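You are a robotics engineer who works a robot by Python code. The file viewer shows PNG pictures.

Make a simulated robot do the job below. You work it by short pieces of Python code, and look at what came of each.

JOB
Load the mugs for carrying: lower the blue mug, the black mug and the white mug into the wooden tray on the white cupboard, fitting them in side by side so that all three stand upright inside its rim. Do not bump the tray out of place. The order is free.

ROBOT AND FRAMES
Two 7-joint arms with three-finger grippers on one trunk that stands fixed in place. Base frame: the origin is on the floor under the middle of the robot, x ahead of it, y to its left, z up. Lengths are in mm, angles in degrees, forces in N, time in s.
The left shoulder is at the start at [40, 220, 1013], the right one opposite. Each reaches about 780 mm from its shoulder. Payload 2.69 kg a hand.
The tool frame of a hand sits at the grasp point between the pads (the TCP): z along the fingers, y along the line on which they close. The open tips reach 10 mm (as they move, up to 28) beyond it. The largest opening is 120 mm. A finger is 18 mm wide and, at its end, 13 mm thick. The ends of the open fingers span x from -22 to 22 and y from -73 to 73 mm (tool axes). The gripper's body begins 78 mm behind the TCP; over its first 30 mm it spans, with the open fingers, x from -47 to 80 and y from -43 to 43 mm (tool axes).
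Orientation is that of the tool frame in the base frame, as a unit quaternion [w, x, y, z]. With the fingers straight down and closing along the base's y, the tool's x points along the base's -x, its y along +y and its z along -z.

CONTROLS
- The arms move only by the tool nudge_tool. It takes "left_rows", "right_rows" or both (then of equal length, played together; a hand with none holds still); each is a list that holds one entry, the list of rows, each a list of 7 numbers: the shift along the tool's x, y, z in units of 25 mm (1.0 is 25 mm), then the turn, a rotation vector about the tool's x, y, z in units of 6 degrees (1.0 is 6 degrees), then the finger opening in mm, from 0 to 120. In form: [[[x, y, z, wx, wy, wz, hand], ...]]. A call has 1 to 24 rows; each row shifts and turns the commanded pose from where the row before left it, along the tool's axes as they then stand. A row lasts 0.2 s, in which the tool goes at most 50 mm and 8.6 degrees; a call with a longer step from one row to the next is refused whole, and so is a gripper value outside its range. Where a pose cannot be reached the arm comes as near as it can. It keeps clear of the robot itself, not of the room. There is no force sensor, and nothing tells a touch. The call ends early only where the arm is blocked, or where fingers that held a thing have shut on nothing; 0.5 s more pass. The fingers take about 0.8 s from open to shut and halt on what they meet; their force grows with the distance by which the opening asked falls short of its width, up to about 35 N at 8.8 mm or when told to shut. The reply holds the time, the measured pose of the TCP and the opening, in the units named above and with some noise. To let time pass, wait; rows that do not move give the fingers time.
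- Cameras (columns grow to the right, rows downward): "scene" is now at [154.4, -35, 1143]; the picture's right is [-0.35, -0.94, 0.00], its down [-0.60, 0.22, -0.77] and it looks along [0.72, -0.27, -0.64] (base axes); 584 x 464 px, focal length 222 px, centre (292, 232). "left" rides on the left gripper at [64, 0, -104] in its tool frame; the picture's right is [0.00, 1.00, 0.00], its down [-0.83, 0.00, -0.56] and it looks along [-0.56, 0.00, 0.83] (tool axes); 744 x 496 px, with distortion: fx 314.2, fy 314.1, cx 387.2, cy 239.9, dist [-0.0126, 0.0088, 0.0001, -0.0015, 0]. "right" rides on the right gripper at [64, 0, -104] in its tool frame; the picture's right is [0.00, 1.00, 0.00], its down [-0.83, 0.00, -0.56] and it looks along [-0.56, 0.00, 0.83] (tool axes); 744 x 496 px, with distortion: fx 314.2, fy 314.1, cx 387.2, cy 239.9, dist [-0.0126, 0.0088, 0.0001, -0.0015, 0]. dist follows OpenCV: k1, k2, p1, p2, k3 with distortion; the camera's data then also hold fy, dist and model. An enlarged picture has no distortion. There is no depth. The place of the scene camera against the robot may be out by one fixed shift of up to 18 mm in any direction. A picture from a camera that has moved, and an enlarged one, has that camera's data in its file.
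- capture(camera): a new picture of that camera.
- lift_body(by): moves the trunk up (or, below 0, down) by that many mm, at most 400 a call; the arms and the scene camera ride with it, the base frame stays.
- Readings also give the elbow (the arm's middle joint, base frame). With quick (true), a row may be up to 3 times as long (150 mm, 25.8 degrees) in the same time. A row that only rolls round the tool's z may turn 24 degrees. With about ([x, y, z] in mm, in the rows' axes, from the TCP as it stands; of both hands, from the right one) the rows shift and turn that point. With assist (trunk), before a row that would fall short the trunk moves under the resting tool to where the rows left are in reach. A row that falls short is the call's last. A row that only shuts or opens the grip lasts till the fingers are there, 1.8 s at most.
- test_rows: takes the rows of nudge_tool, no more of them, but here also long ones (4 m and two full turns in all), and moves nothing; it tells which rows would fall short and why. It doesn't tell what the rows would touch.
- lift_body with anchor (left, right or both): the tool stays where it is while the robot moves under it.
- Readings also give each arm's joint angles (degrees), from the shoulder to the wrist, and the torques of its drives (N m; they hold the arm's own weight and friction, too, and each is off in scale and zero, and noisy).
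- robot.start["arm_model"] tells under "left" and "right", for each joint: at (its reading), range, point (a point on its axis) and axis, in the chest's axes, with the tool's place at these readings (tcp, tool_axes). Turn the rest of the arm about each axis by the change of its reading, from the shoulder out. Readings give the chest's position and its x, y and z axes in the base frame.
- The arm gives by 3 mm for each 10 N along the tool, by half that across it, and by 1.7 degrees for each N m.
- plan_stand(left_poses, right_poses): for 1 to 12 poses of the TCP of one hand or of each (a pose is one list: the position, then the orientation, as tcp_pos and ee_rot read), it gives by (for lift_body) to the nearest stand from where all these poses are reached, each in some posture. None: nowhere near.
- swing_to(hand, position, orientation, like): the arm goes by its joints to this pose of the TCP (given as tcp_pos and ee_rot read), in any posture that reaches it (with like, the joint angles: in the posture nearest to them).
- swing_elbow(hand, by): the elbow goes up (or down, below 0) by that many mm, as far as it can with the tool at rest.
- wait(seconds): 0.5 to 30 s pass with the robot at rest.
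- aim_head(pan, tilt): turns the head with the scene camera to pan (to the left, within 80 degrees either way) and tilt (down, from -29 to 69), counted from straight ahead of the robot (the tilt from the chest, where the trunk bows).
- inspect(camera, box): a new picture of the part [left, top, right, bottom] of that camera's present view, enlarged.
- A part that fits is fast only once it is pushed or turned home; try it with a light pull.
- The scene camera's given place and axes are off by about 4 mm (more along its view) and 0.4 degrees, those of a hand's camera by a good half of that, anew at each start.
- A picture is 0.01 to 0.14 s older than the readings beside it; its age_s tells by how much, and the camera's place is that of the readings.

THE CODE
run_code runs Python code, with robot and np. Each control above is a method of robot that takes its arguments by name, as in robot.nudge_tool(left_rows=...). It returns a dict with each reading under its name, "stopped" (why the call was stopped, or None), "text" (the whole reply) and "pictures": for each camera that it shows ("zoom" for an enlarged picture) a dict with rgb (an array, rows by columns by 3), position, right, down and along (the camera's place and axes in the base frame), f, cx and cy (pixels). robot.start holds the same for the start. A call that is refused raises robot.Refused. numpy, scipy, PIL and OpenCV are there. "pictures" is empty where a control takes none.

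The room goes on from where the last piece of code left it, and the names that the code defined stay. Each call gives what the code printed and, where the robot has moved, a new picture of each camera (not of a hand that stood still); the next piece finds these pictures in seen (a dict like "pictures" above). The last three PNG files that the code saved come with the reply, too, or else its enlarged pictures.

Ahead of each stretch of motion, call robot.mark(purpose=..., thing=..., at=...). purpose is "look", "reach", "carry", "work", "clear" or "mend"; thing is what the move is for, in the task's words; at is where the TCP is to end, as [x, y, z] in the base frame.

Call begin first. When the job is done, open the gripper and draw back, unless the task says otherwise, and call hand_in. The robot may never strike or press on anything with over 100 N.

Request:
begin()

```text
The code runs in /workdir/runs/start0.
time: 0.0
left_tcp_pos: [334.4, 80.8, 1149.2]
left_ee_rot: [0.001, 0.001, 1.0, -0.002]
left_finger_gap: 119.9
left_joint angles: [169.6, 17.3, 76.9, 73.3, -37.5, -110.7, 59.5]
left_joint torques: [9.12, 0.89, 2.94, -4.51, 0.02, 0.1, 0.09]
left_elbow: [196.9, 280.0, 1254.2]
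right_tcp_pos: [347.2, -209.2, 1060.7]
right_ee_rot: [-0.001, -0.001, 1.0, 0.0]
right_finger_gap: 120.0
right_joint angles: [169.6, 42.9, 66.1, 98.7, -47.1, -102.6, 51.6]
right_joint torques: [9.55, -2.16, 4.62, -3.16, -0.14, 0.03, 0.07]
right_elbow: [170.5, -399.1, 1203.7]
trunk travel left (down, up): [-380.0, 58.0]
chest position: [20.8, -0.6, 1020.9]
chest axes: [[0.9321, 0.0, -0.3623], [0.0, 1.0, 0.0], [0.3623, 0.0, 0.9321]]
head pan, tilt: [-20.5, 39.6]
at 0 s; pictures: scene, right, left
```

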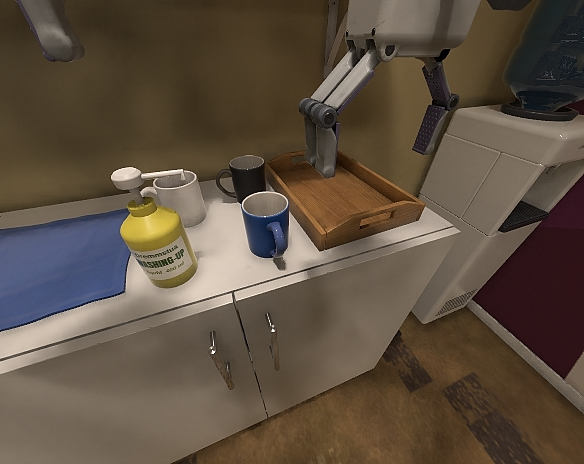

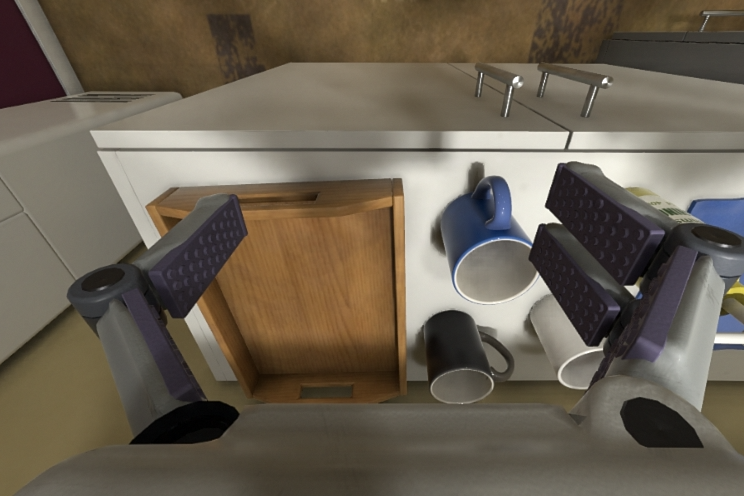

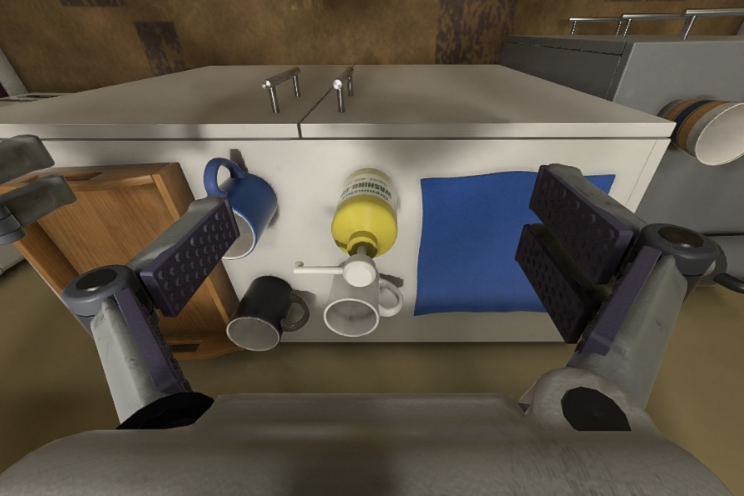

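```python
import numpy as np, cv2, json
from PIL import Image
s=robot.start
print(s.keys())
for k,p in s['pictures'].items():
    print(k,{a:(b if a!='rgb' else b.shape) for a,b in p.items()})
print(s['arm_model'])
z=robot.inspect(camera='scene',box=[100,120,300,300])
print({a:(b if a!='rgb' else b.shape) for a,b in z['pictures']['zoom'].items()})
z1=z['pictures']['zoom']
z2=robot.inspect(camera='scene',box=[240,120,440,280])['pictures']['zoom']
Image.fromarray(z1['rgb']).save('z1.png');Image.fromarray(z2['rgb']).save('z2.png')
```

```text
dict_keys(['stopped', 'text', 'time', 'left_tcp_pos', 'left_ee_rot', 'left_finger_gap', 'left_joint angles', 'left_joint torques', 'left_elbow', 'right_tcp_pos', 'right_ee_rot', 'right_finger_gap', 'right_joint angles', 'right_joint torques', 'right_elbow', 'trunk travel left (down, up)', 'chest position', 'chest axes', 'head pan, tilt', 'pictures', 'arm_model'])
scene {'position': array([ 154.4,  -35. , 1143. ]), 'right': array([-0.35  , -0.9368,  0.    ]), 'down': array([-0.5967,  0.2229, -0.7709]), 'along': array([ 0.7221, -0.2698, -0.637 ]), 'f': 222.3, 'cx': 292.0, 'cy': 232.0, 'age_s': 0.115, 'rgb': (464, 584, 3)}
right {'position': array([ 284.1, -211.3, 1165.7]), 'right': array([-5.e-03,  1.e+00,  2.e-04]), 'down': array([0.8307, 0.0041, 0.5568]), 'along': array([ 0.5568,  0.003 , -0.8307]), 'f': 314.2, 'cx': 387.2, 'cy': 239.9, 'fy': 314.1, 'dist': array([-0.0126,  0.0088,  0.0001, -0.0015,  0.    ]), 'model': 'radial', 'age_s': 0.12, 'rgb': (496, 744, 3)}
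left {'position': array([ 268.9,   78.9, 1252.9]), 'right': array([ 3.3e-03,  1.0e+00, -6.0e-04]), 'down': array([ 0.83  , -0.0024,  0.5579]), 'along': array([ 0.5579, -0.0023, -0.83  ]), 'f': 314.2, 'cx': 387.2, 'cy': 239.9, 'fy': 314.1, 'dist': array([-0.0126,  0.0088,  0.0001, -0.0015,  0.    ]), 'model': 'radial', 'age_s': 0.116, 'rgb': (496, 744, 3)}
{'left': {'at': [169.6, 17.31, 76.92, 73.32, -37.54, -110.74, 59.53], 'range': [[-66.0, 170.0], [-23.0, 147.0], [-147.0, 147.0], [2.0, 144.0], [-164.0, 164.0], [-115.0, 115.0], [-172.0, 172.0]], 'point': [[20.0, 154.2, 0.0], [20.0, 220.2, 0.0], [35.1, 246.2, 82.0], [78.0, 280.5, 280.4], [107.4, 226.9, 347.1], [164.5, 79.6, 439.2], [184.6, 79.6, 387.9]], 'axis': [[0.0, -1.0, 0.0], [-0.9836, 0.0, 0.1806], [-0.1724, -0.2975, -0.939], [0.9459, 0.2161, -0.2421], [-0.3129, 0.8054, -0.5034], [-0.8025, -0.5077, -0.3134], [-0.3642, 0.0009, 0.9313]], 'slides': [False, False, False, False, False, False, False], 'tcp': [244.8, 79.4, 233.9], 'tool_axes': [[-0.9313, -0.0007, -0.3642], [-0.0003, 1.0, -0.0011], [0.3642, -0.0009, -0.9313]]}, 'right': {'at': [169.6, 42.86, 66.07, 98.67, -47.07, -102.63, 51.61], 'range': [[-66.0, 170.0], [-23.0, 147.0], [-147.0, 147.0], [2.0, 144.0], [-164.0, 164.0], [-115.0, 115.0], [-172.0, 172.0]], 'point': [[20.0, -154.2, 0.0], [20.0, -220.2, 0.0], [31.6, -279.6, 63.0], [73.0, -399.3, 225.2], [120.7, -349.7, 284.1], [209.4, -209.9, 361.5], [229.3, -209.9, 310.2]], 'axis': [[0.0, -1.0, 0.0], [0.9836, 0.0, -0.1806], [0.1324, -0.6802, 0.721], [-0.8492, 0.2974, 0.4365], [0.4855, 0.7649, 0.4234], [0.7306, -0.6209, 0.2841], [0.3624, 0.0, -0.932]], 'slides': [False, False, False, False, False, False, False], 'tcp': [289.3, -209.9, 156.0], 'tool_axes': [[-0.932, -0.0001, -0.3624], [-0.0001, 1.0, 0.0], [0.3624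, 0.0, -0.932]]}}
{'position': array([ 154.4,  -35. , 1143. ]), 'right': array([-0.35  , -0.9368,  0.    ]), 'down': array([-0.5967,  0.2229, -0.7709]), 'along': array([ 0.7221, -0.2698, -0.637 ]), 'f': 573.0, 'cx': 529.2, 'cy': 288.7, 'age_s': 0.115, 'rgb': (464, 584, 3)}
at 0 s; pictures: z1.png, z2.png
```

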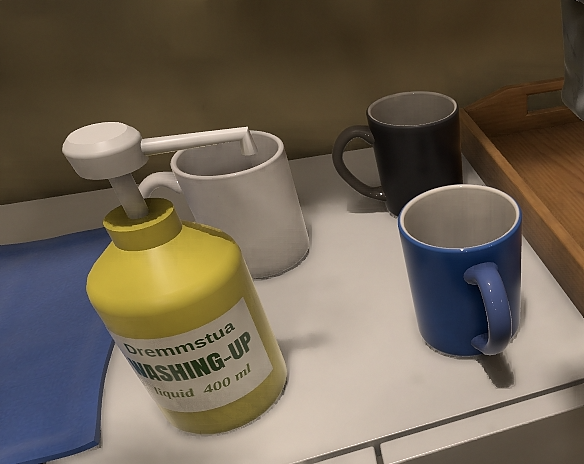

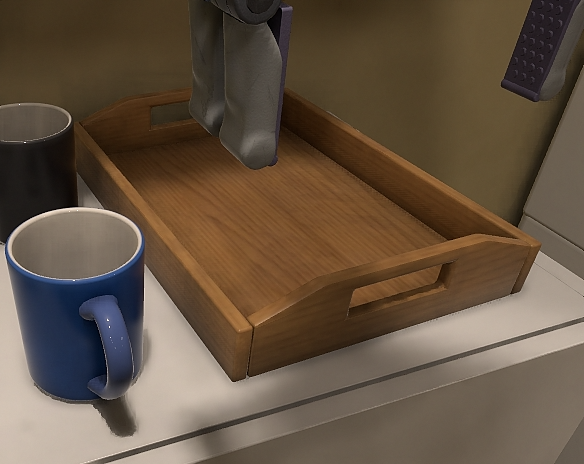

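```python
Z={}
Z['s1']=z1;Z['s2']=z2
def zoom(name,cam,box):
    p=robot.inspect(camera=cam,box=box)['pictures']['zoom']
    Z[name]=p
    Image.fromarray(p['rgb']).save(name+'.png')
    print(name,{a:(b if a!='rgb' else b.shape) for a,b in p.items()})
    return p
zoom('r1','right',[400,160,640,420])
zoom('r2','right',[130,160,440,420])
zoom('l1','left',[180,140,420,370])
```

```text
r1 {'position': array([ 284.1, -211.3, 1165.7]), 'right': array([-5.e-03,  1.e+00,  2.e-04]), 'down': array([0.8307, 0.0041, 0.5568]), 'along': array([ 0.5568,  0.003 , -0.8307]), 'f': 600.6, 'cx': 116.0, 'cy': 153.8, 'age_s': 0.12, 'rgb': (500, 744, 3)}
r2 {'position': array([ 284.1, -211.3, 1165.7]), 'right': array([-5.e-03,  1.e+00,  2.e-04]), 'down': array([0.8307, 0.0041, 0.5568]), 'along': array([ 0.5568,  0.003 , -0.8307]), 'f': 602.3, 'cx': 567.7, 'cy': 153.5, 'age_s': 0.12, 'rgb': (500, 744, 3)}
l1 {'position': array([ 268.9,   78.9, 1252.9]), 'right': array([ 3.3e-03,  1.0e+00, -6.0e-04]), 'down': array([ 0.83  , -0.0024,  0.5579]), 'along': array([ 0.5579, -0.0023, -0.83  ]), 'f': 681.5, 'cx': 561.1, 'cy': 217.2, 'age_s': 0.116, 'rgb': (500, 744, 3)}
at 0 s; pictures: r1.png, r2.png, l1.png
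```

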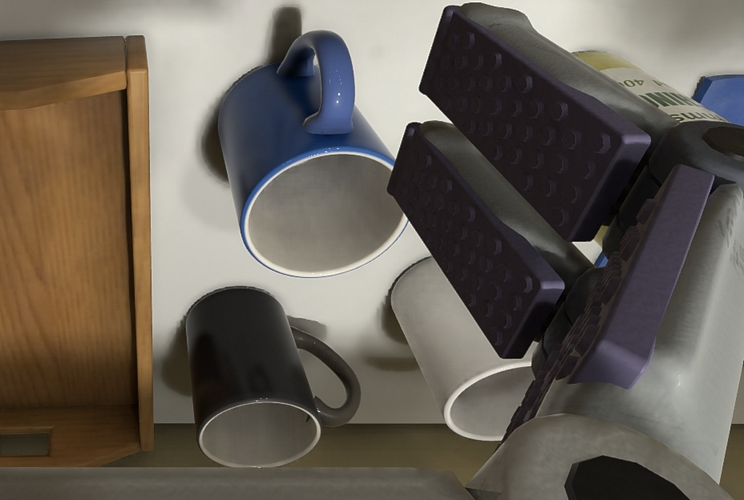

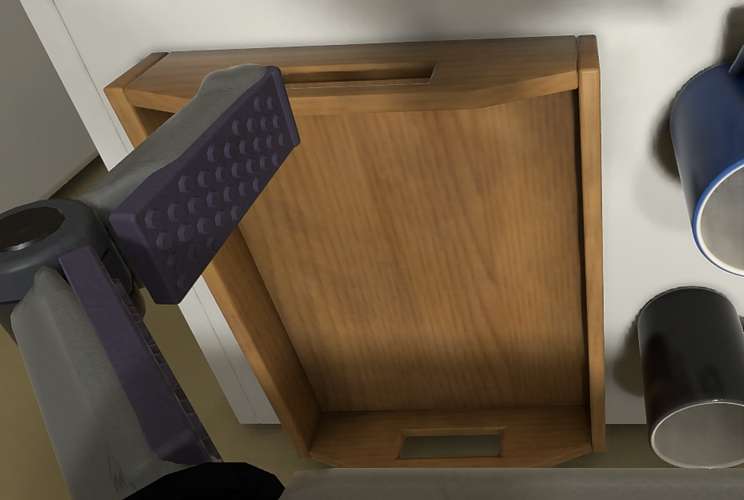

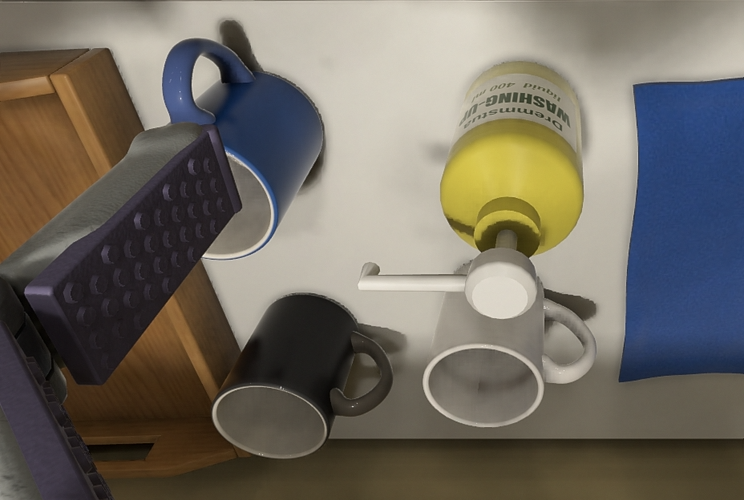

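```python
from scipy.optimize import least_squares
from scipy.spatial.transform import Rotation as Rot
def ray(p,u,v):
    if 'dist' in p and p.get('dist') is not None:
        K=np.array([[p['f'],0,p['cx']],[0,p['fy'],p['cy']],[0,0,1]])
        x,y=cv2.undistortPoints(np.array([[[u,v]]],float),K,np.array(p['dist']))[0,0]
    else:
        x=(u-p['cx'])/p['f'];y=(v-p['cy'])/p['f']
    d=np.array(p['along'])+x*np.array(p['right'])+y*np.array(p['down'])
    return np.array(p['position'],float),d/np.linalg.norm(d)
def proj(p,X):
    X=np.atleast_2d(X).astype(float)-p['position']
    c=np.stack([X@p['right'],X@p['down'],X@p['along']],1)
    if 'dist' in p and p.get('dist') is not None:
        K=np.array([[p['f'],0,p['cx']],[0,p['fy'],p['cy']],[0,0,1]])
        return cv2.projectPoints(c,np.zeros(3),np.zeros(3),K,np.array(p['dist']))[0][:,0]
    return np.stack([p['cx']+p['f']*c[:,0]/c[:,2],p['cy']+p['f']*c[:,1]/c[:,2]],1)
def tri(obs):
    A=np.zeros((3,3));b=np.zeros(3);R=[]
    for p,u,v in obs:
        o,d=ray(p,u,v);M=np.eye(3)-np.outer(d,d);A+=M;b+=M@o;R.append((o,M))
    X=np.linalg.solve(A,b)
    return X.round(1),[round(float(np.linalg.norm(M@(X-o))),1) for o,M in R]
def onz(p,u,v,z):
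    o,d=ray(p,u,v);return (o+d*(z-o[2])/d[2]).round(1)
print('tray NL bottom',tri([(Z['r2'],595,36),(Z['l1'],107,48)]),tri([(Z['r2'],595,36),(Z['l1'],107,48),(Z['s2'],232,381)]))
print('tray NL top',tri([(Z['r2'],598,68),(Z['l1'],70,74)]),tri([(Z['r2'],598,68),(Z['l1'],70,74),(Z['s2'],238,331)]))
print('black rim',tri([(Z['r1'],260,433),(Z['l1'],270,421)]),tri([(Z['r1'],260,433),(Z['l1'],270,421),(Z['s1'],412,109)]))
print('cloth',tri([(Z['r1'],700,77),(Z['l1'],634,84)]))
P=s['pictures']
print('door',tri([(P['right'],570,131),(P['left'],299,124)]))
def up(name,box,k=3,out=None):
    im=Image.fromarray(Z[name]['rgb']).crop(box);im=im.resize((im.width*k,im.height*k),Image.LANCZOS);im.save(out or name+'_up.png')
zoom('r3','right',[430,170,550,310])
zoom('r4','right',[415,300,525,410])
zoom('l2','left',[290,240,410,345])
```

```text
tray NL bottom (array([ 413.4, -195.6,  855.6]), [0.9, 0.9]) (array([ 415.2, -193.3,  851.2]), [2.3, 4.5, 6.2])
tray NL top (array([ 414.3, -195.5,  893.7]), [0.8, 0.8]) (array([ 415.8, -193.3,  891.5]), [2.1, 3.5, 5.1])
black rim (array([ 638.9, -118.8,  949.3]), [0.9, 0.9]) (array([ 641.1, -115.3,  947.5]), [3.2, 4.2, 6.8])
cloth (array([436.7, 123.3, 856.1]), [0.4, 0.4])
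door (array([365.7, -30.7, 850.6]), [0.4, 0.4])
r3 {'position': array([ 284.1, -211.3, 1165.7]), 'right': array([-5.e-03,  1.e+00,  2.e-04]), 'down': array([0.8307, 0.0041, 0.5568]), 'along': array([ 0.5568,  0.003 , -0.8307]), 'f': 1117.0, 'cx': 4.7, 'cy': 249.7, 'age_s': 0.12, 'rgb': (500, 744, 3)}
r4 {'position': array([ 284.1, -211.3, 1165.7]), 'right': array([-5.e-03,  1.e+00,  2.e-04]), 'down': array([0.8307, 0.0041, 0.5568]), 'along': array([ 0.5568,  0.003 , -0.8307]), 'f': 1417.4, 'cx': -3.9, 'cy': -271.6, 'age_s': 0.12, 'rgb': (500, 744, 3)}
l2 {'position': array([ 268.9,   78.9, 1252.9]), 'right': array([ 3.3e-03,  1.0e+00, -6.0e-04]), 'down': array([ 0.83  , -0.0024,  0.5579]), 'along': array([ 0.5579, -0.0023, -0.83  ]), 'f': 1494.0, 'cx': 548.5, 'cy': -0.5, 'age_s': 0.116, 'rgb': (500, 744, 3)}
at 0 s; pictures: r3.png, r4.png, l2.png
```

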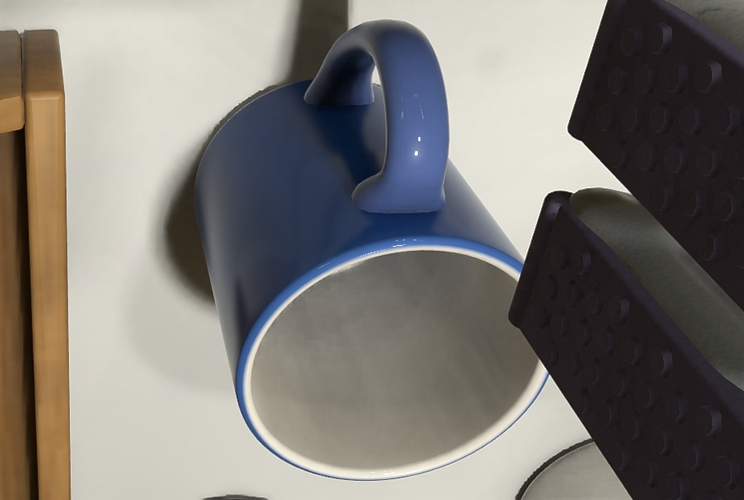

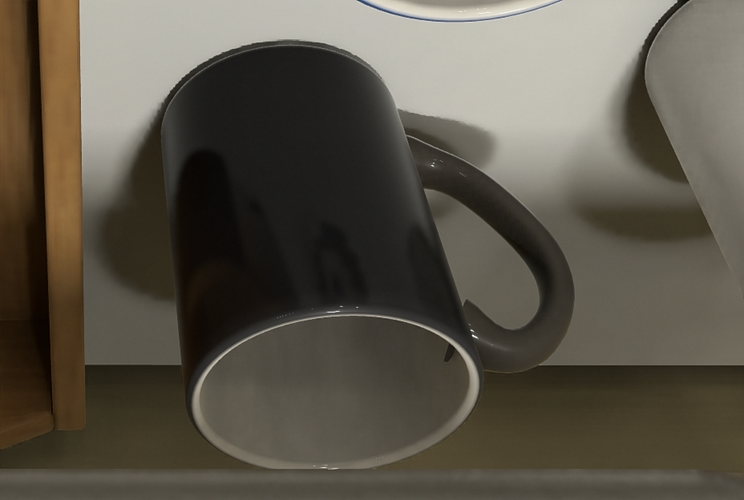

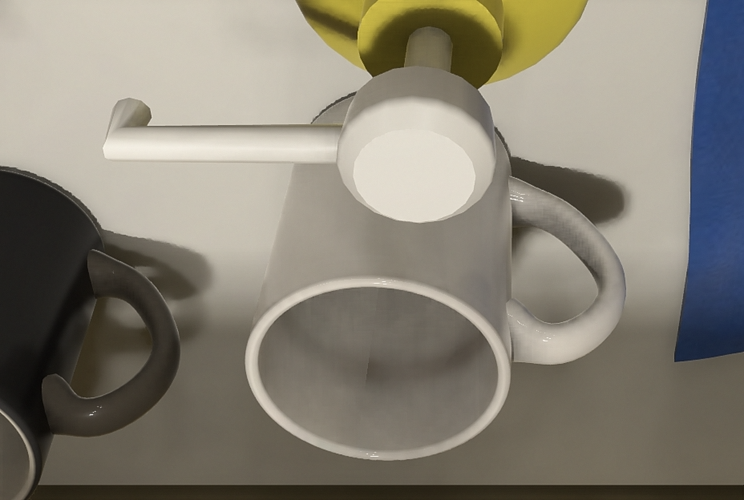

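```python
rims={'blue':[('r3',[(236,385),(255,325),(320,263),(400,239),(470,244),(520,262),(545,385),(480,448),(400,478),(330,478),(270,450),(243,415)]),
('l1',[(278,215),(262,178),(250,255),(225,260),(205,258)]),
('s1',[(398,220),(420,195),(460,184),(500,191),(522,215),(505,240),(462,253),(420,245)])],
'black':[('r4',[(187,400),(215,350),(270,320),(340,307),(410,316),(465,345),(483,385),(460,425),(410,455),(260,464),(205,437)]),
('l1',[(212,412),(235,388),(275,385),(312,402),(329,428),(315,450),(280,458),(240,448),(218,430)]),
('s1',[(367,112),(385,96),(415,91),(445,95),(459,106),(445,121),(412,127),(380,123)])],
'white':[('l2',[(246,360),(275,310),(330,283),(380,277),(440,288),(490,325),(511,375),(490,420),(440,450),(380,461),(320,450),(268,412)]),
('r1',[(443,412),(460,382),(500,365),(530,362),(460,434),(495,441)]),
('s1',[(171,163),(200,180),(240,175),(275,160),(284,145),(265,132)])]}
def res_circle(c,obs,off=np.zeros(3),use_s=True):
    r=[]
    for n,pts in obs:
        if n[0]=='s' and not use_s: continue
        for u,v in pts:
            o,d=ray(Z[n],u,v)
            if n[0]=='s': o=o+off
            X=o+d*(c[2]-o[2])/d[2]
            r.append(np.hypot(*(X[:2]-c[:2]))-c[3])
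    return np.array(r)
init={'blue':[460,-110,950,40],'black':[640,-118,950,40],'white':[610,20,950,40]}
for k in rims:
    f=least_squares(lambda c:res_circle(c,rims[k],use_s=False),init[k]);print(k,f.x.round(1),f.fun.std().round(2))
f=least_squares(lambda x:np.concatenate([res_circle(x[4*i:4*i+4],rims[k],x[12:]) for i,k in enumerate(rims)]),sum(init.values(),[])+[0,0,0]);print(f.x.round(1),f.fun.std())
soff=f.x[12:]
def sc(p):
    q=dict(p);q['position']=p['position']+soff;return q
S1=sc(Z['s1']);S2=sc(Z['s2'])
print('tray NL bottom',tri([(Z['r2'],595,36),(Z['l1'],107,48),(S2,232,381)]))
print('tray NL top',tri([(Z['r2'],598,68),(Z['l1'],70,74),(S2,238,331)]))
print('tray NR top',tri([(Z['r2'],104,89),(S2,541,244)]),onz(Z['r2'],104,89,894))
print('tray NR bot',tri([(Z['r2'],153,53),(S2,521,291)]),onz(Z['r2'],153,53,854))
print('tray FL top',tri([(Z['r2'],605,451),(S2,72,122)]),onz(Z['r2'],605,451,894))
print('tray FR top',onz(Z['r2'],298,458,894))
print('tray floor FL',tri([(Z['r2'],588,405),(S2,100,157)]),'FR',onz(Z['r2'],323,412,860),onz(Z['r2'],588,405,860))
print('handle top near',tri([(Z['r2'],478,107),(S2,325,278)]))
print('pump top',tri([(Z['l2'],414,175),(S1,95,134)]))
print('spout tip',tri([(Z['l2'],106,150),(S1,247,129)]))
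print('bottle base',onz(Z['l1'],522,62,854),onz(S1,225,433,854))
print('blue handle outer',tri([(Z['r3'],410,70),(Z['l1'],177,75),(S1,498,305)]))
print('black handle outer',tri([(Z['r4'],574,295),(Z['l2'],180,345),(S1,333,155)]))
print('white handle outer',onz(Z['l2'],626,290,920),onz(Z['l2'],515,340,935))
print('back edge',onz(Z['l1'],500,439,854),onz(Z['r1'],400,424,854))
print('bases',onz(Z['r3'],200,170,854),onz(Z['r3'],290,84,854),onz(Z['r4'],280,43,854),onz(Z['r4'],165,115,854))
```

```text
blue [ 463.6 -112.6  949.6   39.1] 0.88
black [ 640.8 -118.4  949.9   38.3] 1.7
white [606.   27.4 949.5  39.2] 1.39
[ 4.642e+02 -1.122e+02  9.488e+02  3.910e+01  6.404e+02 -1.184e+02
  9.502e+02  3.840e+01  6.063e+02  2.720e+01  9.493e+02  3.920e+01
  8.200e+00 -9.800e+00 -8.000e-01] 1.2680711983680348
tray NL bottom (array([ 413.6, -194. ,  857.7]), [1.7, 1.8, 2.6])
tray NL top (array([ 414.1, -194. ,  897. ]), [1.7, 2.0, 2.6])
tray NR top (array([ 430.6, -444.1,  893.3]), [2.9, 2.9]) [ 428.  -445.4  894. ]
tray NR bot (array([ 428.4, -441.4,  853.8]), [2.5, 2.5]) [ 426.4 -442.8  854. ]
tray FL top (array([ 740.9, -179.7,  903.1]), [0.1, 0.1]) [ 756.8 -178.6  894. ]
tray FR top [ 768.4 -430.3  894. ]
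tray floor FL (array([ 707.7, -194.4,  882.4]), [2.7, 2.7]) FR [ 756.9 -418.7  860. ] [ 745.8 -191.7  860. ]
handle top near (array([ 424.6, -253.3,  916.1]), [0.5, 0.5])
pump top (array([ 457.8,   52.5, 1032.2]), [0.4, 0.4])
spout tip (array([ 457.5,   -9. , 1024.9]), [0.2, 0.2])
bottle base [422.6  54.3 854. ] [425.3  53.5 854. ]
blue handle outer (array([ 397.8, -115. ,  926.7]), [4.0, 2.9, 1.4])
black handle outer (array([635.4, -44.5, 919.3]), [5.0, 7.4, 2.5])
white handle outer [600.8 101.6 920. ] [606.8  67.5 935. ]
back edge [778.1  21.8 854. ] [782.8  45.4 854. ]
bases [ 462.  -147.7  854. ] [ 431.6 -123.3  854. ] [ 610.4 -121.3  854. ] [ 643.5 -154.7  854. ]
at 0 s; pictures: none, as the robot has not moved
```

```python
def RR(az,tilt,flip=False):
    R0=np.array([[-1,0,0],[0,1,0],[0,0,-1.]])
    R=Rot.from_euler('z',az,degrees=True).as_matrix()@Rot.from_euler('y',-tilt,degrees=True).as_matrix()@R0
    if flip: R=R@np.diag([-1,-1,1.])
    return R
def quat(R):
    q=Rot.from_matrix(R).as_quat();return [float(q[3]),float(q[0]),float(q[1]),float(q[2])]
def Rq(q): return Rot.from_quat([q[1],q[2],q[3],q[0]]).as_matrix()
print(RR(0,30).round(2))
for pos,az in [((464,-112,930),0),((560,-312,936),0),((600,-312,936),0),((640,-118,930),45),((606,27,930),50),((680,-312,936),0)]:
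    for t in (0,15,25,35):
        r=robot.plan_stand(right_poses=[list(pos)+quat(RR(az,t))])
        print(pos,az,t,r['text'][:200].replace('\n',' | '))
# finger pad geometry from the hand camera
p=P['right'];Rt=Rq(s['right_ee_rot']);T=np.array(s['right_tcp_pos'])
def tool_on_y(p,u,v,y):
    o,d=ray(p,u,v);o=Rt.T@(o-T);d=Rt.T@d;return (o+d*(y-o[1])/d[1]).round(1)
for uv in [(447,12),(420,88),(628,142),(572,240),(408,135),(388,190),(540,290),(503,356)]: print(uv,tool_on_y(Z['r1'],*uv,60))
for uv in [(278,70),(299,143),(135,225),(178,302)]: print(uv,tool_on_y(Z['r2'],*uv,-60))
```

```text
[[-0.87  0.    0.5 ]
 [ 0.    1.    0.  ]
 [-0.5   0.   -0.87]]
(464, -112, 930) 0 0 by: 0.0
(464, -112, 930) 0 15 by: 0.0
(464, -112, 930) 0 25 by: 0.0
(464, -112, 930) 0 35 by: 0.0
(560, -312, 936) 0 0 by: None
(560, -312, 936) 0 15 by: 0.0
(560, -312, 936) 0 25 by: 0.0
(560, -312, 936) 0 35 by: 0.0
(600, -312, 936) 0 0 by: None
(600, -312, 936) 0 15 by: 0.0
(600, -312, 936) 0 25 by: 0.0
(600, -312, 936) 0 35 by: 0.0
(640, -118, 930) 45 0 by: None
(640, -118, 930) 45 15 by: None
(640, -118, 930) 45 25 by: None
(640, -118, 930) 45 35 by: 0.0
(606, 27, 930) 50 0 by: None
(606, 27, 930) 50 15 by: None
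(606, 27, 930) 50 25 by: None
(606, 27, 930) 50 35 by: 0.0
(680, -312, 936) 0 0 by: None
(680, -312, 936) 0 15 by: None
(680, -312, 936) 0 25 by: None
(680, -312, 936) 0 35 by: 0.0
(447, 12) [22.8 60.   3. ]
(420, 88) [ 6.4 60.   3.8]
(628, 142) [ 24.2  60.  -43.9]
(572, 240) [  8.4  60.  -43.9]
(408, 135) [-4.1 60.   2.7]
(388, 190) [-19.4  60.    3.5]
(540, 290) [ -1.8  60.  -43.4]
(503, 356) [-16.7  60.  -43.4]
(278, 70) [  9.5 -60.    4.9]
(299, 143) [ -7.9 -60.    4.8]
(135, 225) [  9.9 -60.  -43. ]
(178, 302) [ -5.6 -60.  -42.6]
at 0 s; pictures: scene
```

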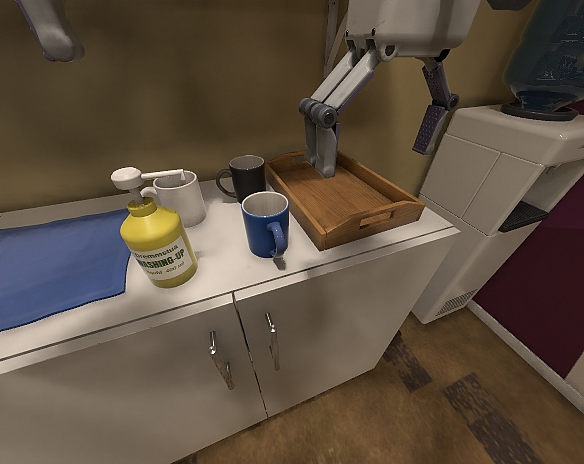

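```python
zoom('r5','right',[205,315,325,410])
zoom('r6','right',[320,330,420,410])
zoom('s3','scene',[335,145,430,225])
```

```text
r5 {'position': array([ 284.1, -211.3, 1165.7]), 'right': array([-5.e-03,  1.e+00,  2.e-04]), 'down': array([0.8307, 0.0041, 0.5568]), 'along': array([ 0.5568,  0.003 , -0.8307]), 'f': 1647.1, 'cx': 1012.8, 'cy': -393.9, 'age_s': 0.12, 'rgb': (500, 744, 3)}
r6 {'position': array([ 284.1, -211.3, 1165.7]), 'right': array([-5.e-03,  1.e+00,  2.e-04]), 'down': array([0.8307, 0.0041, 0.5568]), 'along': array([ 0.5568,  0.003 , -0.8307]), 'f': 1951.2, 'cx': 477.7, 'cy': -560.0, 'age_s': 0.12, 'rgb': (500, 744, 3)}
s3 {'position': array([ 154.4,  -35. , 1143. ]), 'right': array([-0.35  , -0.9368,  0.    ]), 'down': array([-0.5967,  0.2229, -0.7709]), 'along': array([ 0.7221, -0.2698, -0.637 ]), 'f': 1289.3, 'cx': -232.9, 'cy': 504.6, 'age_s': 0.115, 'rgb': (464, 584, 3)}
at 0 s; pictures: r5.png, r6.png, s3.png
```

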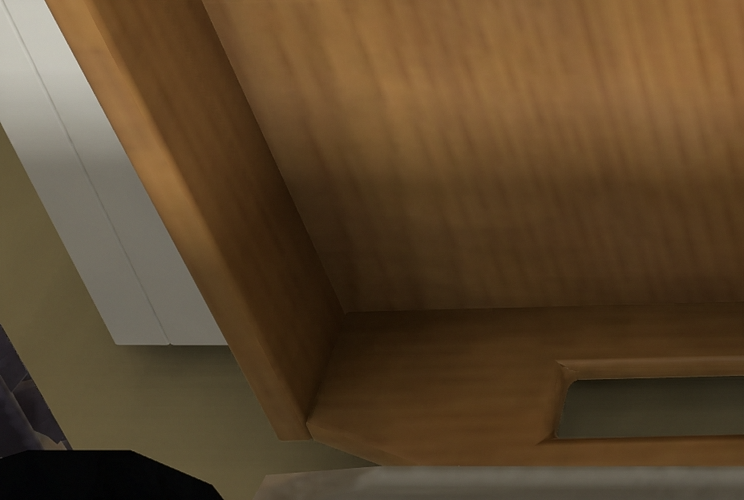

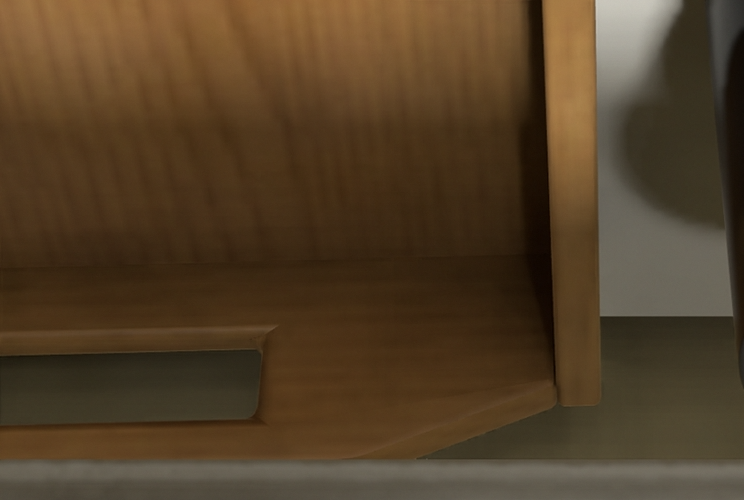

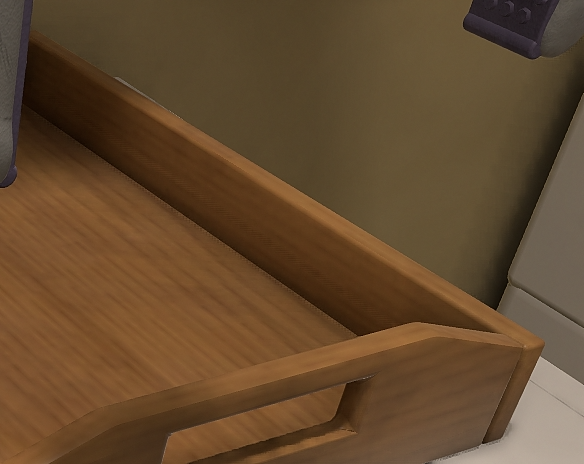

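```python
S3=sc(Z['s3'])
def TP(x,a,b,z):
    c,s_=np.cos(np.radians(x[2])),np.sin(np.radians(x[2]))
    return np.array([x[0]+a*c-b*s_,x[1]+a*s_+b*c,z])
def tray_res(x):
    cx,cy,an,L,W,z0,zt,zf,w=x[:9];off=x[9:12]
    pts=[('r2',595,36,(-L,W,z0)),('l1',107,48,(-L,W,z0)),('s2',232,381,(-L,W,z0)),
     ('r2',599,68,(-L,W,zt)),('l1',70,74,(-L,W,zt)),('s2',238,331,(-L,W,zt)),
     ('r2',103,89,(-L,-W,zt)),('s3',546,342,(-L,-W,zt)),('r2',153,53,(-L,-W,z0)),('s3',502,437,(-L,-W,z0)),
     ('r6',602,405,(L,W,zt)),('r6',557,406,(L,W-w,zt)),('r5',278,440,(L,-W,zt)),('r5',311,439,(L,-W+w,zt)),
     ('r5',345,312,(L-w,-W+w,zf)),('r6',526,254,(L-w,W-w,zf)),('r5',305,417,(L-w,-W+w,zt)),('r6',555,384,(L-w,W-w,zt))]
    r=[]
    for n,u,v,q in pts:
        o,d=ray(Z[n],u,v)
        if n[0]=='s':o=o+off
        X=TP(x,*q)-o;r+=list(X-d*(X@d))
    lines=[('r5',203,0,(-W+w,zf)),('s3',357,335,(-W+w,zf)),('s3',25,105,(-W+w,zf)),('r5',47,0,(-W,zt)),('s3',300,190,(-W,zt)),('l1',204,262,(W,z0)),('l1',238,345,(W,z0))]
    for n,u,v,q in lines:
        o,d=ray(Z[n],u,v)
        if n[0]=='s':o=o+off
        A=TP(x,0,*q);e=TP(x,1,*q)-A;m=np.cross(e,d);r.append((A-o)@m/np.linalg.norm(m))
    r+=list((off-soff)*.5)
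    return np.array(r)
f=least_squares(tray_res,[592,-312,3,171,125,854,894,860,10,*soff]);tray=f.x
np.set_printoptions(suppress=True)
print(tray.round(1),f.fun.std(),abs(f.fun).max())
mugs={'blue':[463.8,-112.4,949.3,39.3],'black':[640.5,-118.4,950,38.5],'white':[606.2,27.3,949.4,39.2]}
def circ(c,r,z):
    t=np.linspace(0,2*np.pi,60);return np.stack([c[0]+r*np.cos(t),c[1]+r*np.sin(t),np.full(60,z)],1)
def draw(p,polys,out,col=(0,255,0)):
    im=p['rgb'].copy()
    for X in polys:
        cv2.polylines(im,[np.round(proj(p,X)*8).astype(np.int32)],False,col,1,cv2.LINE_AA,3)
    Image.fromarray(im).save(out)
def traypolys(x):
    cx,cy,an,L,W,z0,zt,zf,w=x[:9]
    R=lambda l,ww,z:np.array([TP(x,a*l,b*ww,z) for a,b in [(1,1),(1,-1),(-1,-1),(-1,1),(1,1)]])
    return [R(L,W,zt),R(L-w,W-w,zf)]
pl=traypolys(tray)+[circ(m,m[3],z) for m in mugs.values() for z in (m[2],tray[5])]
draw(Z['r1'],pl,'o1.png');draw(Z['l1'],pl,'o2.png');draw(S1,pl,'o3.png')
```

```text
[ 589.9 -311.6    2.7  169.7  124.2  853.4  896.   861.9   11.3    2.9
  -11.     0.3] 0.9572671088415798 4.943271620107373
at 0 s; pictures: o1.png, o2.png, o3.png
```

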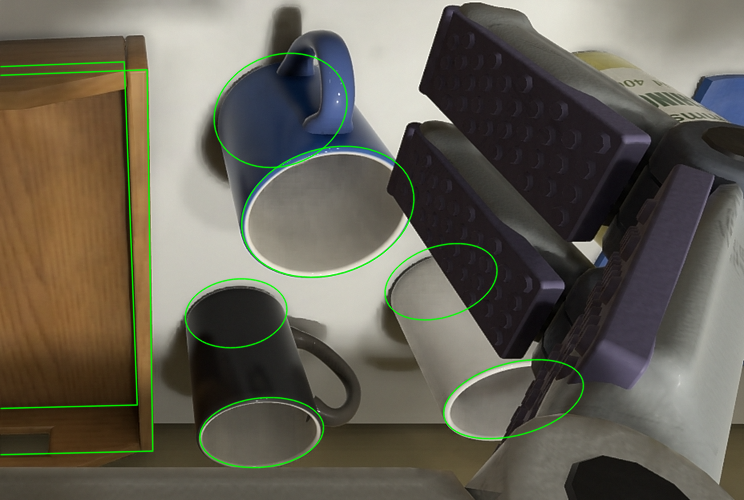

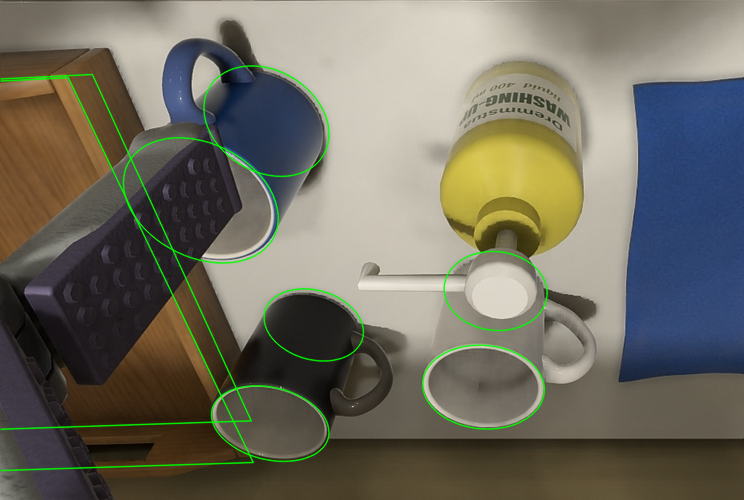

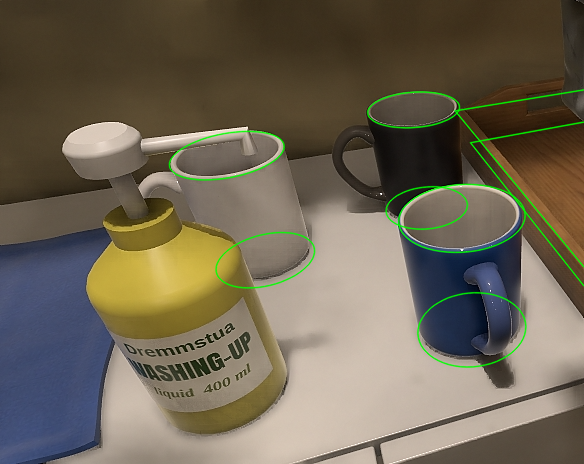

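```python
from scipy.interpolate import BSpline
cmd={'p':np.array(s['right_tcp_pos'],float),'R':Rq(s['right_ee_rot']),'w':np.array([*s['right_tcp_pos'],0,0,120.])}
def path(ctrl,step=28,rstep=6,n=None):
    # ctrl: control points [x,y,z,azimuth,tilt,opening]; smooth curve, eased at both ends
    C=np.array(ctrl,float);k=min(2,len(C)-1)
    kn=np.r_[[0]*k,np.linspace(0,1,len(C)-k+1),[1]*k]
    D=BSpline(kn,C,k)(np.linspace(0,1,600))
    d=np.diff(D,axis=0)
    c=np.r_[0,np.cumsum(np.maximum(np.linalg.norm(d[:,:3],axis=1)/step,np.linalg.norm(d[:,3:5],axis=1)/rstep)+1e-9)]
    if n is None:n=int(min(24,np.ceil(c[-1])+2))
    v=np.minimum(1,np.minimum(np.arange(1,n+1),np.arange(n,0,-1))/3.)
    t=np.cumsum(v)/v.sum()*c[-1]
    return np.stack([np.interp(t,c,D[:,i]) for i in range(6)],1)
def rows_of(W,p=None,R=None):
    p=cmd['p'] if p is None else p;R=cmd['R'] if R is None else R;rows=[]
    for w in W:
        Rn=RR(w[3],w[4])
        rows.append([*map(float,R.T@(w[:3]-p)/25),*map(float,np.degrees(Rot.from_matrix(R.T@Rn).as_rotvec())/6),float(np.clip(w[5],0,120))])
        p=np.array(w[:3],float);R=Rn
    return rows
def show(r):
    R=Rq(r['right_ee_rot'])
    print('t',r['time'],'stopped',r['stopped'],'tcp',r['right_tcp_pos'],'err',(np.array(r['right_tcp_pos'])-cmd['p']).round(1),'roterr',np.degrees(Rot.from_matrix(R@cmd['R'].T).as_rotvec()).round(1),'gap',r['right_finger_gap'])
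    print('  q',r['right_joint angles'],'tau',r['right_joint torques'],'elbow',r['right_elbow'],'chest',r['chest position'])
def go(W):
    global last
    W=np.array(W,float)
    r=robot.nudge_tool(right_rows=[rows_of(W)])
    cmd.update(p=W[-1,:3].copy(),R=RR(W[-1,3],W[-1,4]),w=W[-1].copy());last=r;show(r)
    if r['stopped']: print(r['text'])
    return r
def test(W): print(robot.test_rows(right_rows=[rows_of(np.array(W,float))])['text'])
def box(x0,x1,y0,y1,z0,z1,h=8):
    g=np.meshgrid(*[np.linspace(a,b,max(2,int((b-a)/h)+1)) for a,b in((x0,x1),(y0,y1),(z0,z1))]);return np.stack([a.ravel() for a in g],1)
def handpts(g):
    g=max(g,77);e=10+(120-g)*.3
    return np.vstack([box(-47,80,-43,43,-108,-78),box(-55,92,-55,55,-135,-108),box(-55,60,-55,55,-260,-135),box(-22,22,g/2,g/2+13,e-50,e),box(-9,9,-g/2-13,-g/2,e-50,e),box(-24,24,g/2,g/2+25,e-70,e-40),box(-11,11,-g/2-25,-g/2,e-70,e-40)])
def dcyl(X,c,r,z1): return np.hypot(np.maximum(np.hypot(X[:,0]-c[0],X[:,1]-c[1])-r,0),np.maximum(X[:,2]-z1,0)).min()
def dbox(X,lo,hi): return np.linalg.norm(np.maximum(0,np.maximum(np.array(lo)-X,X-np.array(hi))),axis=1).min()
def clear(W,held=None,drop=72):
    out={}
    for w in W:
        X=handpts(w[5])@RR(w[3],w[4]).T+w[:3]
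        if held: X=np.vstack([X,circ(w,40,w[2]-drop),circ(w,40,w[2]+25)])
        d={k:dcyl(X,m,m[3],m[2]) for k,m in mugs.items() if k!=held}
        d['bottle']=min(dcyl(X,(458,53),43,975),dcyl(X,(458,53),18,1033),dbox(X,(452,-10,1012),(463,53,1030)))
        Y=(X-[tray[0],tray[1],0])@Rot.from_euler('z',tray[2],degrees=True).as_matrix();Y[:,:2]=abs(Y[:,:2])
        d['tray']=min(dbox(Y,(0,113,850),(170,125,896)),dbox(Y,(158,0,850),(170,125,920)))
        for k in d: out[k]=min(out.get(k,999),round(float(d[k])))
    print(out)
m=mugs['black']
G=np.array([m[0],m[1],925,55,40,120.]);G[:2]-=4*np.array([np.cos(np.radians(55)),np.sin(np.radians(55))])
pre=G.copy();pre[:3]-=75*RR(55,40)[:,2]
W1=path([cmd['w'],[530,-200,1055,42,33,120],pre],step=32)
print(W1.round(0));clear(W1);clear(path([pre,G]));test(W1)
test([W1[len(W1)//2],pre,G,G+[0,0,72,0,0,0],[673,-308,997,20,40,120],[673,-308,933,20,40,120],[620,-327,1010,20,40,120],[578,-15,985,55,40,120],[604,24,925,55,40,120],[604,24,997,55,40,120],[585,-312,997,20,40,120],[585,-312,933,20,40,120],[464,-112,1000,25,20,120],[464,-112,925,25,20,120],[500,-316,1000,-25,20,120],[500,-316,933,-25,20,120]])
```

```text
[[ 354. -209. 1060.    2.    1.  120.]
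 [ 367. -208. 1060.    5.    4.  120.]
 [ 387. -207. 1059.    9.    7.  120.]
 [ 408. -205. 1057.   14.   11.  120.]
 [ 428. -203. 1054.   18.   14.  120.]
 [ 449. -201. 1051.   23.   18.  120.]
 [ 470. -198. 1047.   28.   21.  120.]
 [ 492. -195. 1042.   32.   25.  120.]
 [ 515. -191. 1035.   37.   28.  120.]
 [ 538. -186. 1027.   42.   31.  120.]
 [ 562. -179. 1015.   46.   35.  120.]
 [ 587. -171. 1000.   51.   38.  120.]
 [ 603. -165.  989.   54.   39.  120.]
 [ 611. -161.  982.   55.   40.  120.]]
{'blue': 38, 'black': 45, 'white': 103, 'bottle': 111, 'tray': 73}
{'blue': 33, 'black': 22, 'white': 50, 'bottle': 125, 'tray': 23}
every row is in reach
every row is in reach
at 0 s; pictures: scene
```

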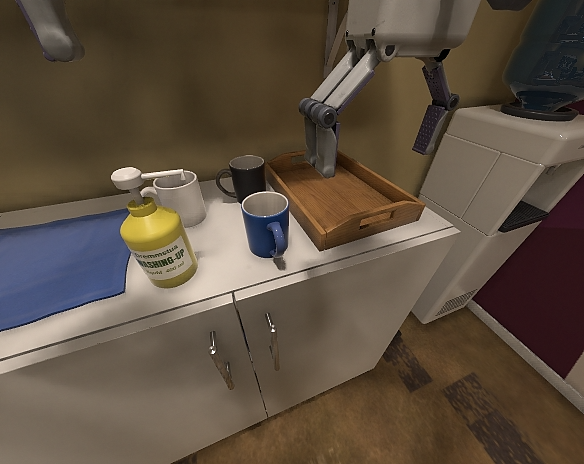

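```python
robot.mark(purpose='reach',thing='black mug',at=[float(v) for v in G[:3]])
r=go(W1)
```

```text
t 3.2 stopped None tcp [610.6, -161.9, 983.9] err [ 0.  -0.7  1.4] roterr [ 0.2 -0.   0.2] gap 120.0
  q [129.6, 35.5, 84.2, 60.5, -58.7, -66.9, -32.0] tau [16.7, -0.21, 6.0, -0.41, 0.22, 0.86, 0.1] elbow [279.8, -365.4, 1092.8] chest [21.1, -0.1, 1022.2]
at 3 s; pictures: scene, right
```

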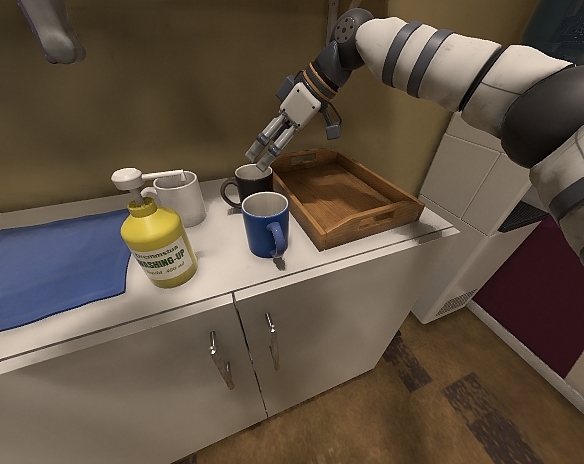

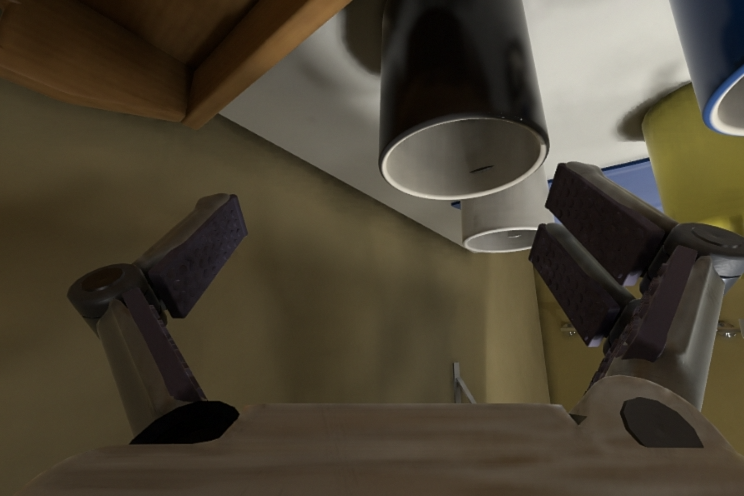

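```python
Z['ra']=seen['right'];Z['sa']=seen['scene']
print({a:b for a,b in Z['ra'].items() if a!='rgb'})
draw(Z['ra'],pl,'o1.png')
zoom('s4','scene',[200,70,370,230])
draw(sc(Z['s4']),pl,'o2.png')
```

```text
{'position': array([ 546.3, -258.8, 1022.2]), 'right': array([-0.8231,  0.5678, -0.0014]), 'down': array([0.1557, 0.2283, 0.9611]), 'along': array([ 0.5461,  0.7909, -0.2764]), 'f': 314.2, 'cx': 387.2, 'cy': 239.9, 'fy': 314.1, 'dist': array([-0.0126,  0.0088,  0.0001, -0.0015,  0.    ]), 'model': 'radial', 'age_s': 0.133}
s4 {'position': array([ 153.9,  -35.1, 1143.9]), 'right': array([-0.35  , -0.9368,  0.    ]), 'down': array([-0.5968,  0.223 , -0.7708]), 'along': array([ 0.722 , -0.2698, -0.6371]), 'f': 644.6, 'cx': 312.3, 'cy': 469.8, 'age_s': 0.128, 'rgb': (464, 584, 3)}
at 3 s; pictures: o1.png, s4.png, o2.png
```

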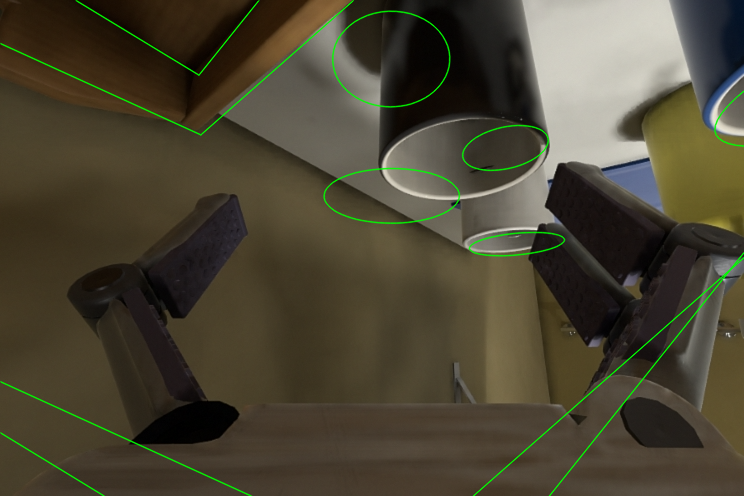

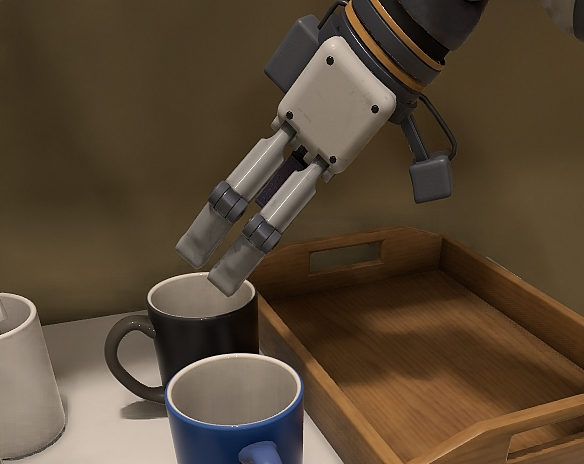

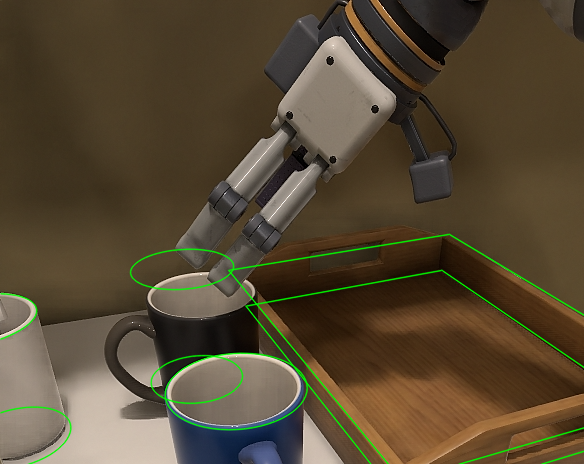

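```python
zoom('r7','right',[350,0,600,260])
zoom('l3','left',[180,140,420,370])
zoom('s5','scene',[205,150,295,225])
```

```text
r7 {'position': array([ 546.3, -258.8, 1022.2]), 'right': array([-0.8231,  0.5678, -0.0014]), 'down': array([0.1557, 0.2283, 0.9611]), 'along': array([ 0.5461,  0.7909, -0.2764]), 'f': 600.7, 'cx': 202.3, 'cy': 461.5, 'age_s': 0.133, 'rgb': (500, 744, 3)}
l3 {'position': array([ 268.9,   78.8, 1252.9]), 'right': array([ 0.0033,  1.    , -0.0002]), 'down': array([ 0.8297, -0.0027,  0.5583]), 'along': array([ 0.5583, -0.002 , -0.8297]), 'f': 681.5, 'cx': 561.1, 'cy': 217.2, 'age_s': 0.128, 'rgb': (500, 744, 3)}
s5 {'position': array([ 153.9,  -35.1, 1143.9]), 'right': array([-0.35  , -0.9368,  0.    ]), 'down': array([-0.5968,  0.223 , -0.7708]), 'along': array([ 0.722 , -0.2698, -0.6371]), 'f': 1375.3, 'cx': 551.8, 'cy': 507.3, 'age_s': 0.128, 'rgb': (464, 584, 3)}
at 3 s; pictures: r7.png, l3.png, s5.png
```

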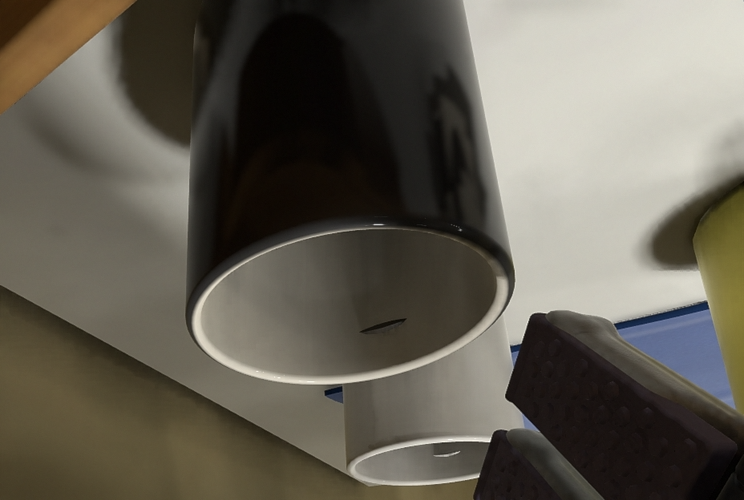

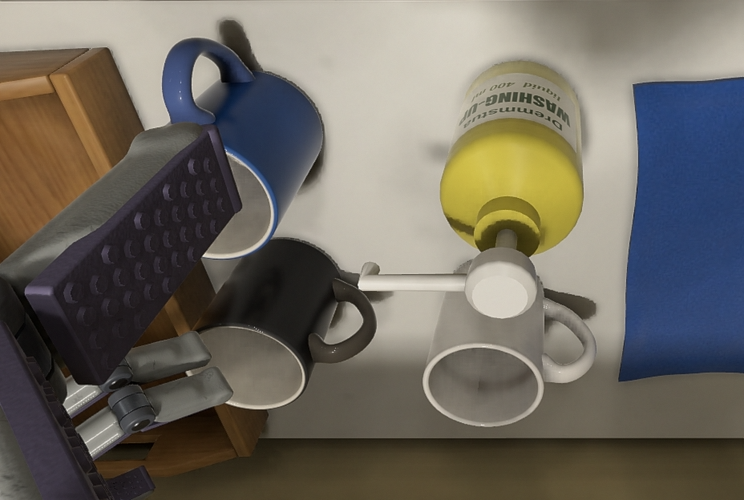

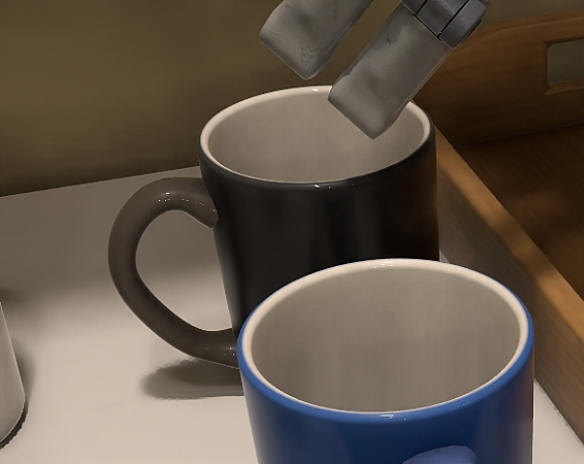

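```python
obs=[('r7',[(186,315),(205,275),(260,240),(320,222),(390,216),(460,226),(505,252),(516,280),(495,322),(440,360),(370,381),(310,385),(240,374),(200,348)]),
('l3',[(205,328),(240,322),(280,337),(304,363),(308,382),(290,404),(255,410),(228,403)]),
('s5',[(197,148),(215,113),(260,93),(310,85),(425,112),(436,135),(410,163),(360,183),(300,190),(240,181),(208,166)])]
for use in (False,True):
    f=least_squares(lambda c:res_circle(c,obs,soff,use),[590,-130,950,39]);print(f.x.round(1),f.fun.std())
for o in obs:
    f1=least_squares(lambda c:res_circle(np.array([c[0],c[1],950,c[2]]),[o],soff),[590,-130,39]);print(o[0],f1.x.round(1),f1.fun.std())
print('handle',onz(Z['l3'],376,320,920),onz(Z['l3'],312,350,935),tri([(Z['l3'],376,320),(sc(Z['s5']),108,250)]))
print('mark',onz(Z['r7'],383,326,930))
print('tray corner',onz(Z['ra'],198,128,896),TP(tray,tray[3],tray[4],896),tri([(Z['ra'],198,128),(Z['r6'],602,405),(Z['l3'],250,456)]))
print('white',least_squares(lambda c:res_circle(c,rims['white']+[('r7',[(346,468),(370,449),(420,438),(470,436),(380,484),(430,486),(470,481)])],soff,False),mugs['white']).x.round(1))
```

```text
[ 594.3 -124.4  944.7   40. ] 1.4669070600159697
[ 595.  -124.5  945.7   40. ] 2.2359128318522687
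r7 [ 592.3 -133.4   37.8] 0.5158791631585253
l3 [ 586.8 -120.7   38.6] 0.6620709830432101
s5 [ 588.6 -121.7   39.6] 0.6894148158602397
handle [573.7 -43.6 920. ] [585.9 -83.5 935. ] (array([570.5, -45.4, 927.3]), [4.5, 4.5])
mark [595.5 -88.8 930. ]
tray corner [ 747.5 -183.9  896. ] [ 753.56068997 -179.56087475  896.        ] (array([ 750.1, -180.8,  895.2]), [2.3, 3.7, 1.9])
white [611.4  27.5 945.4  40.2]
at 3 s; pictures: none, as the robot has not moved
```

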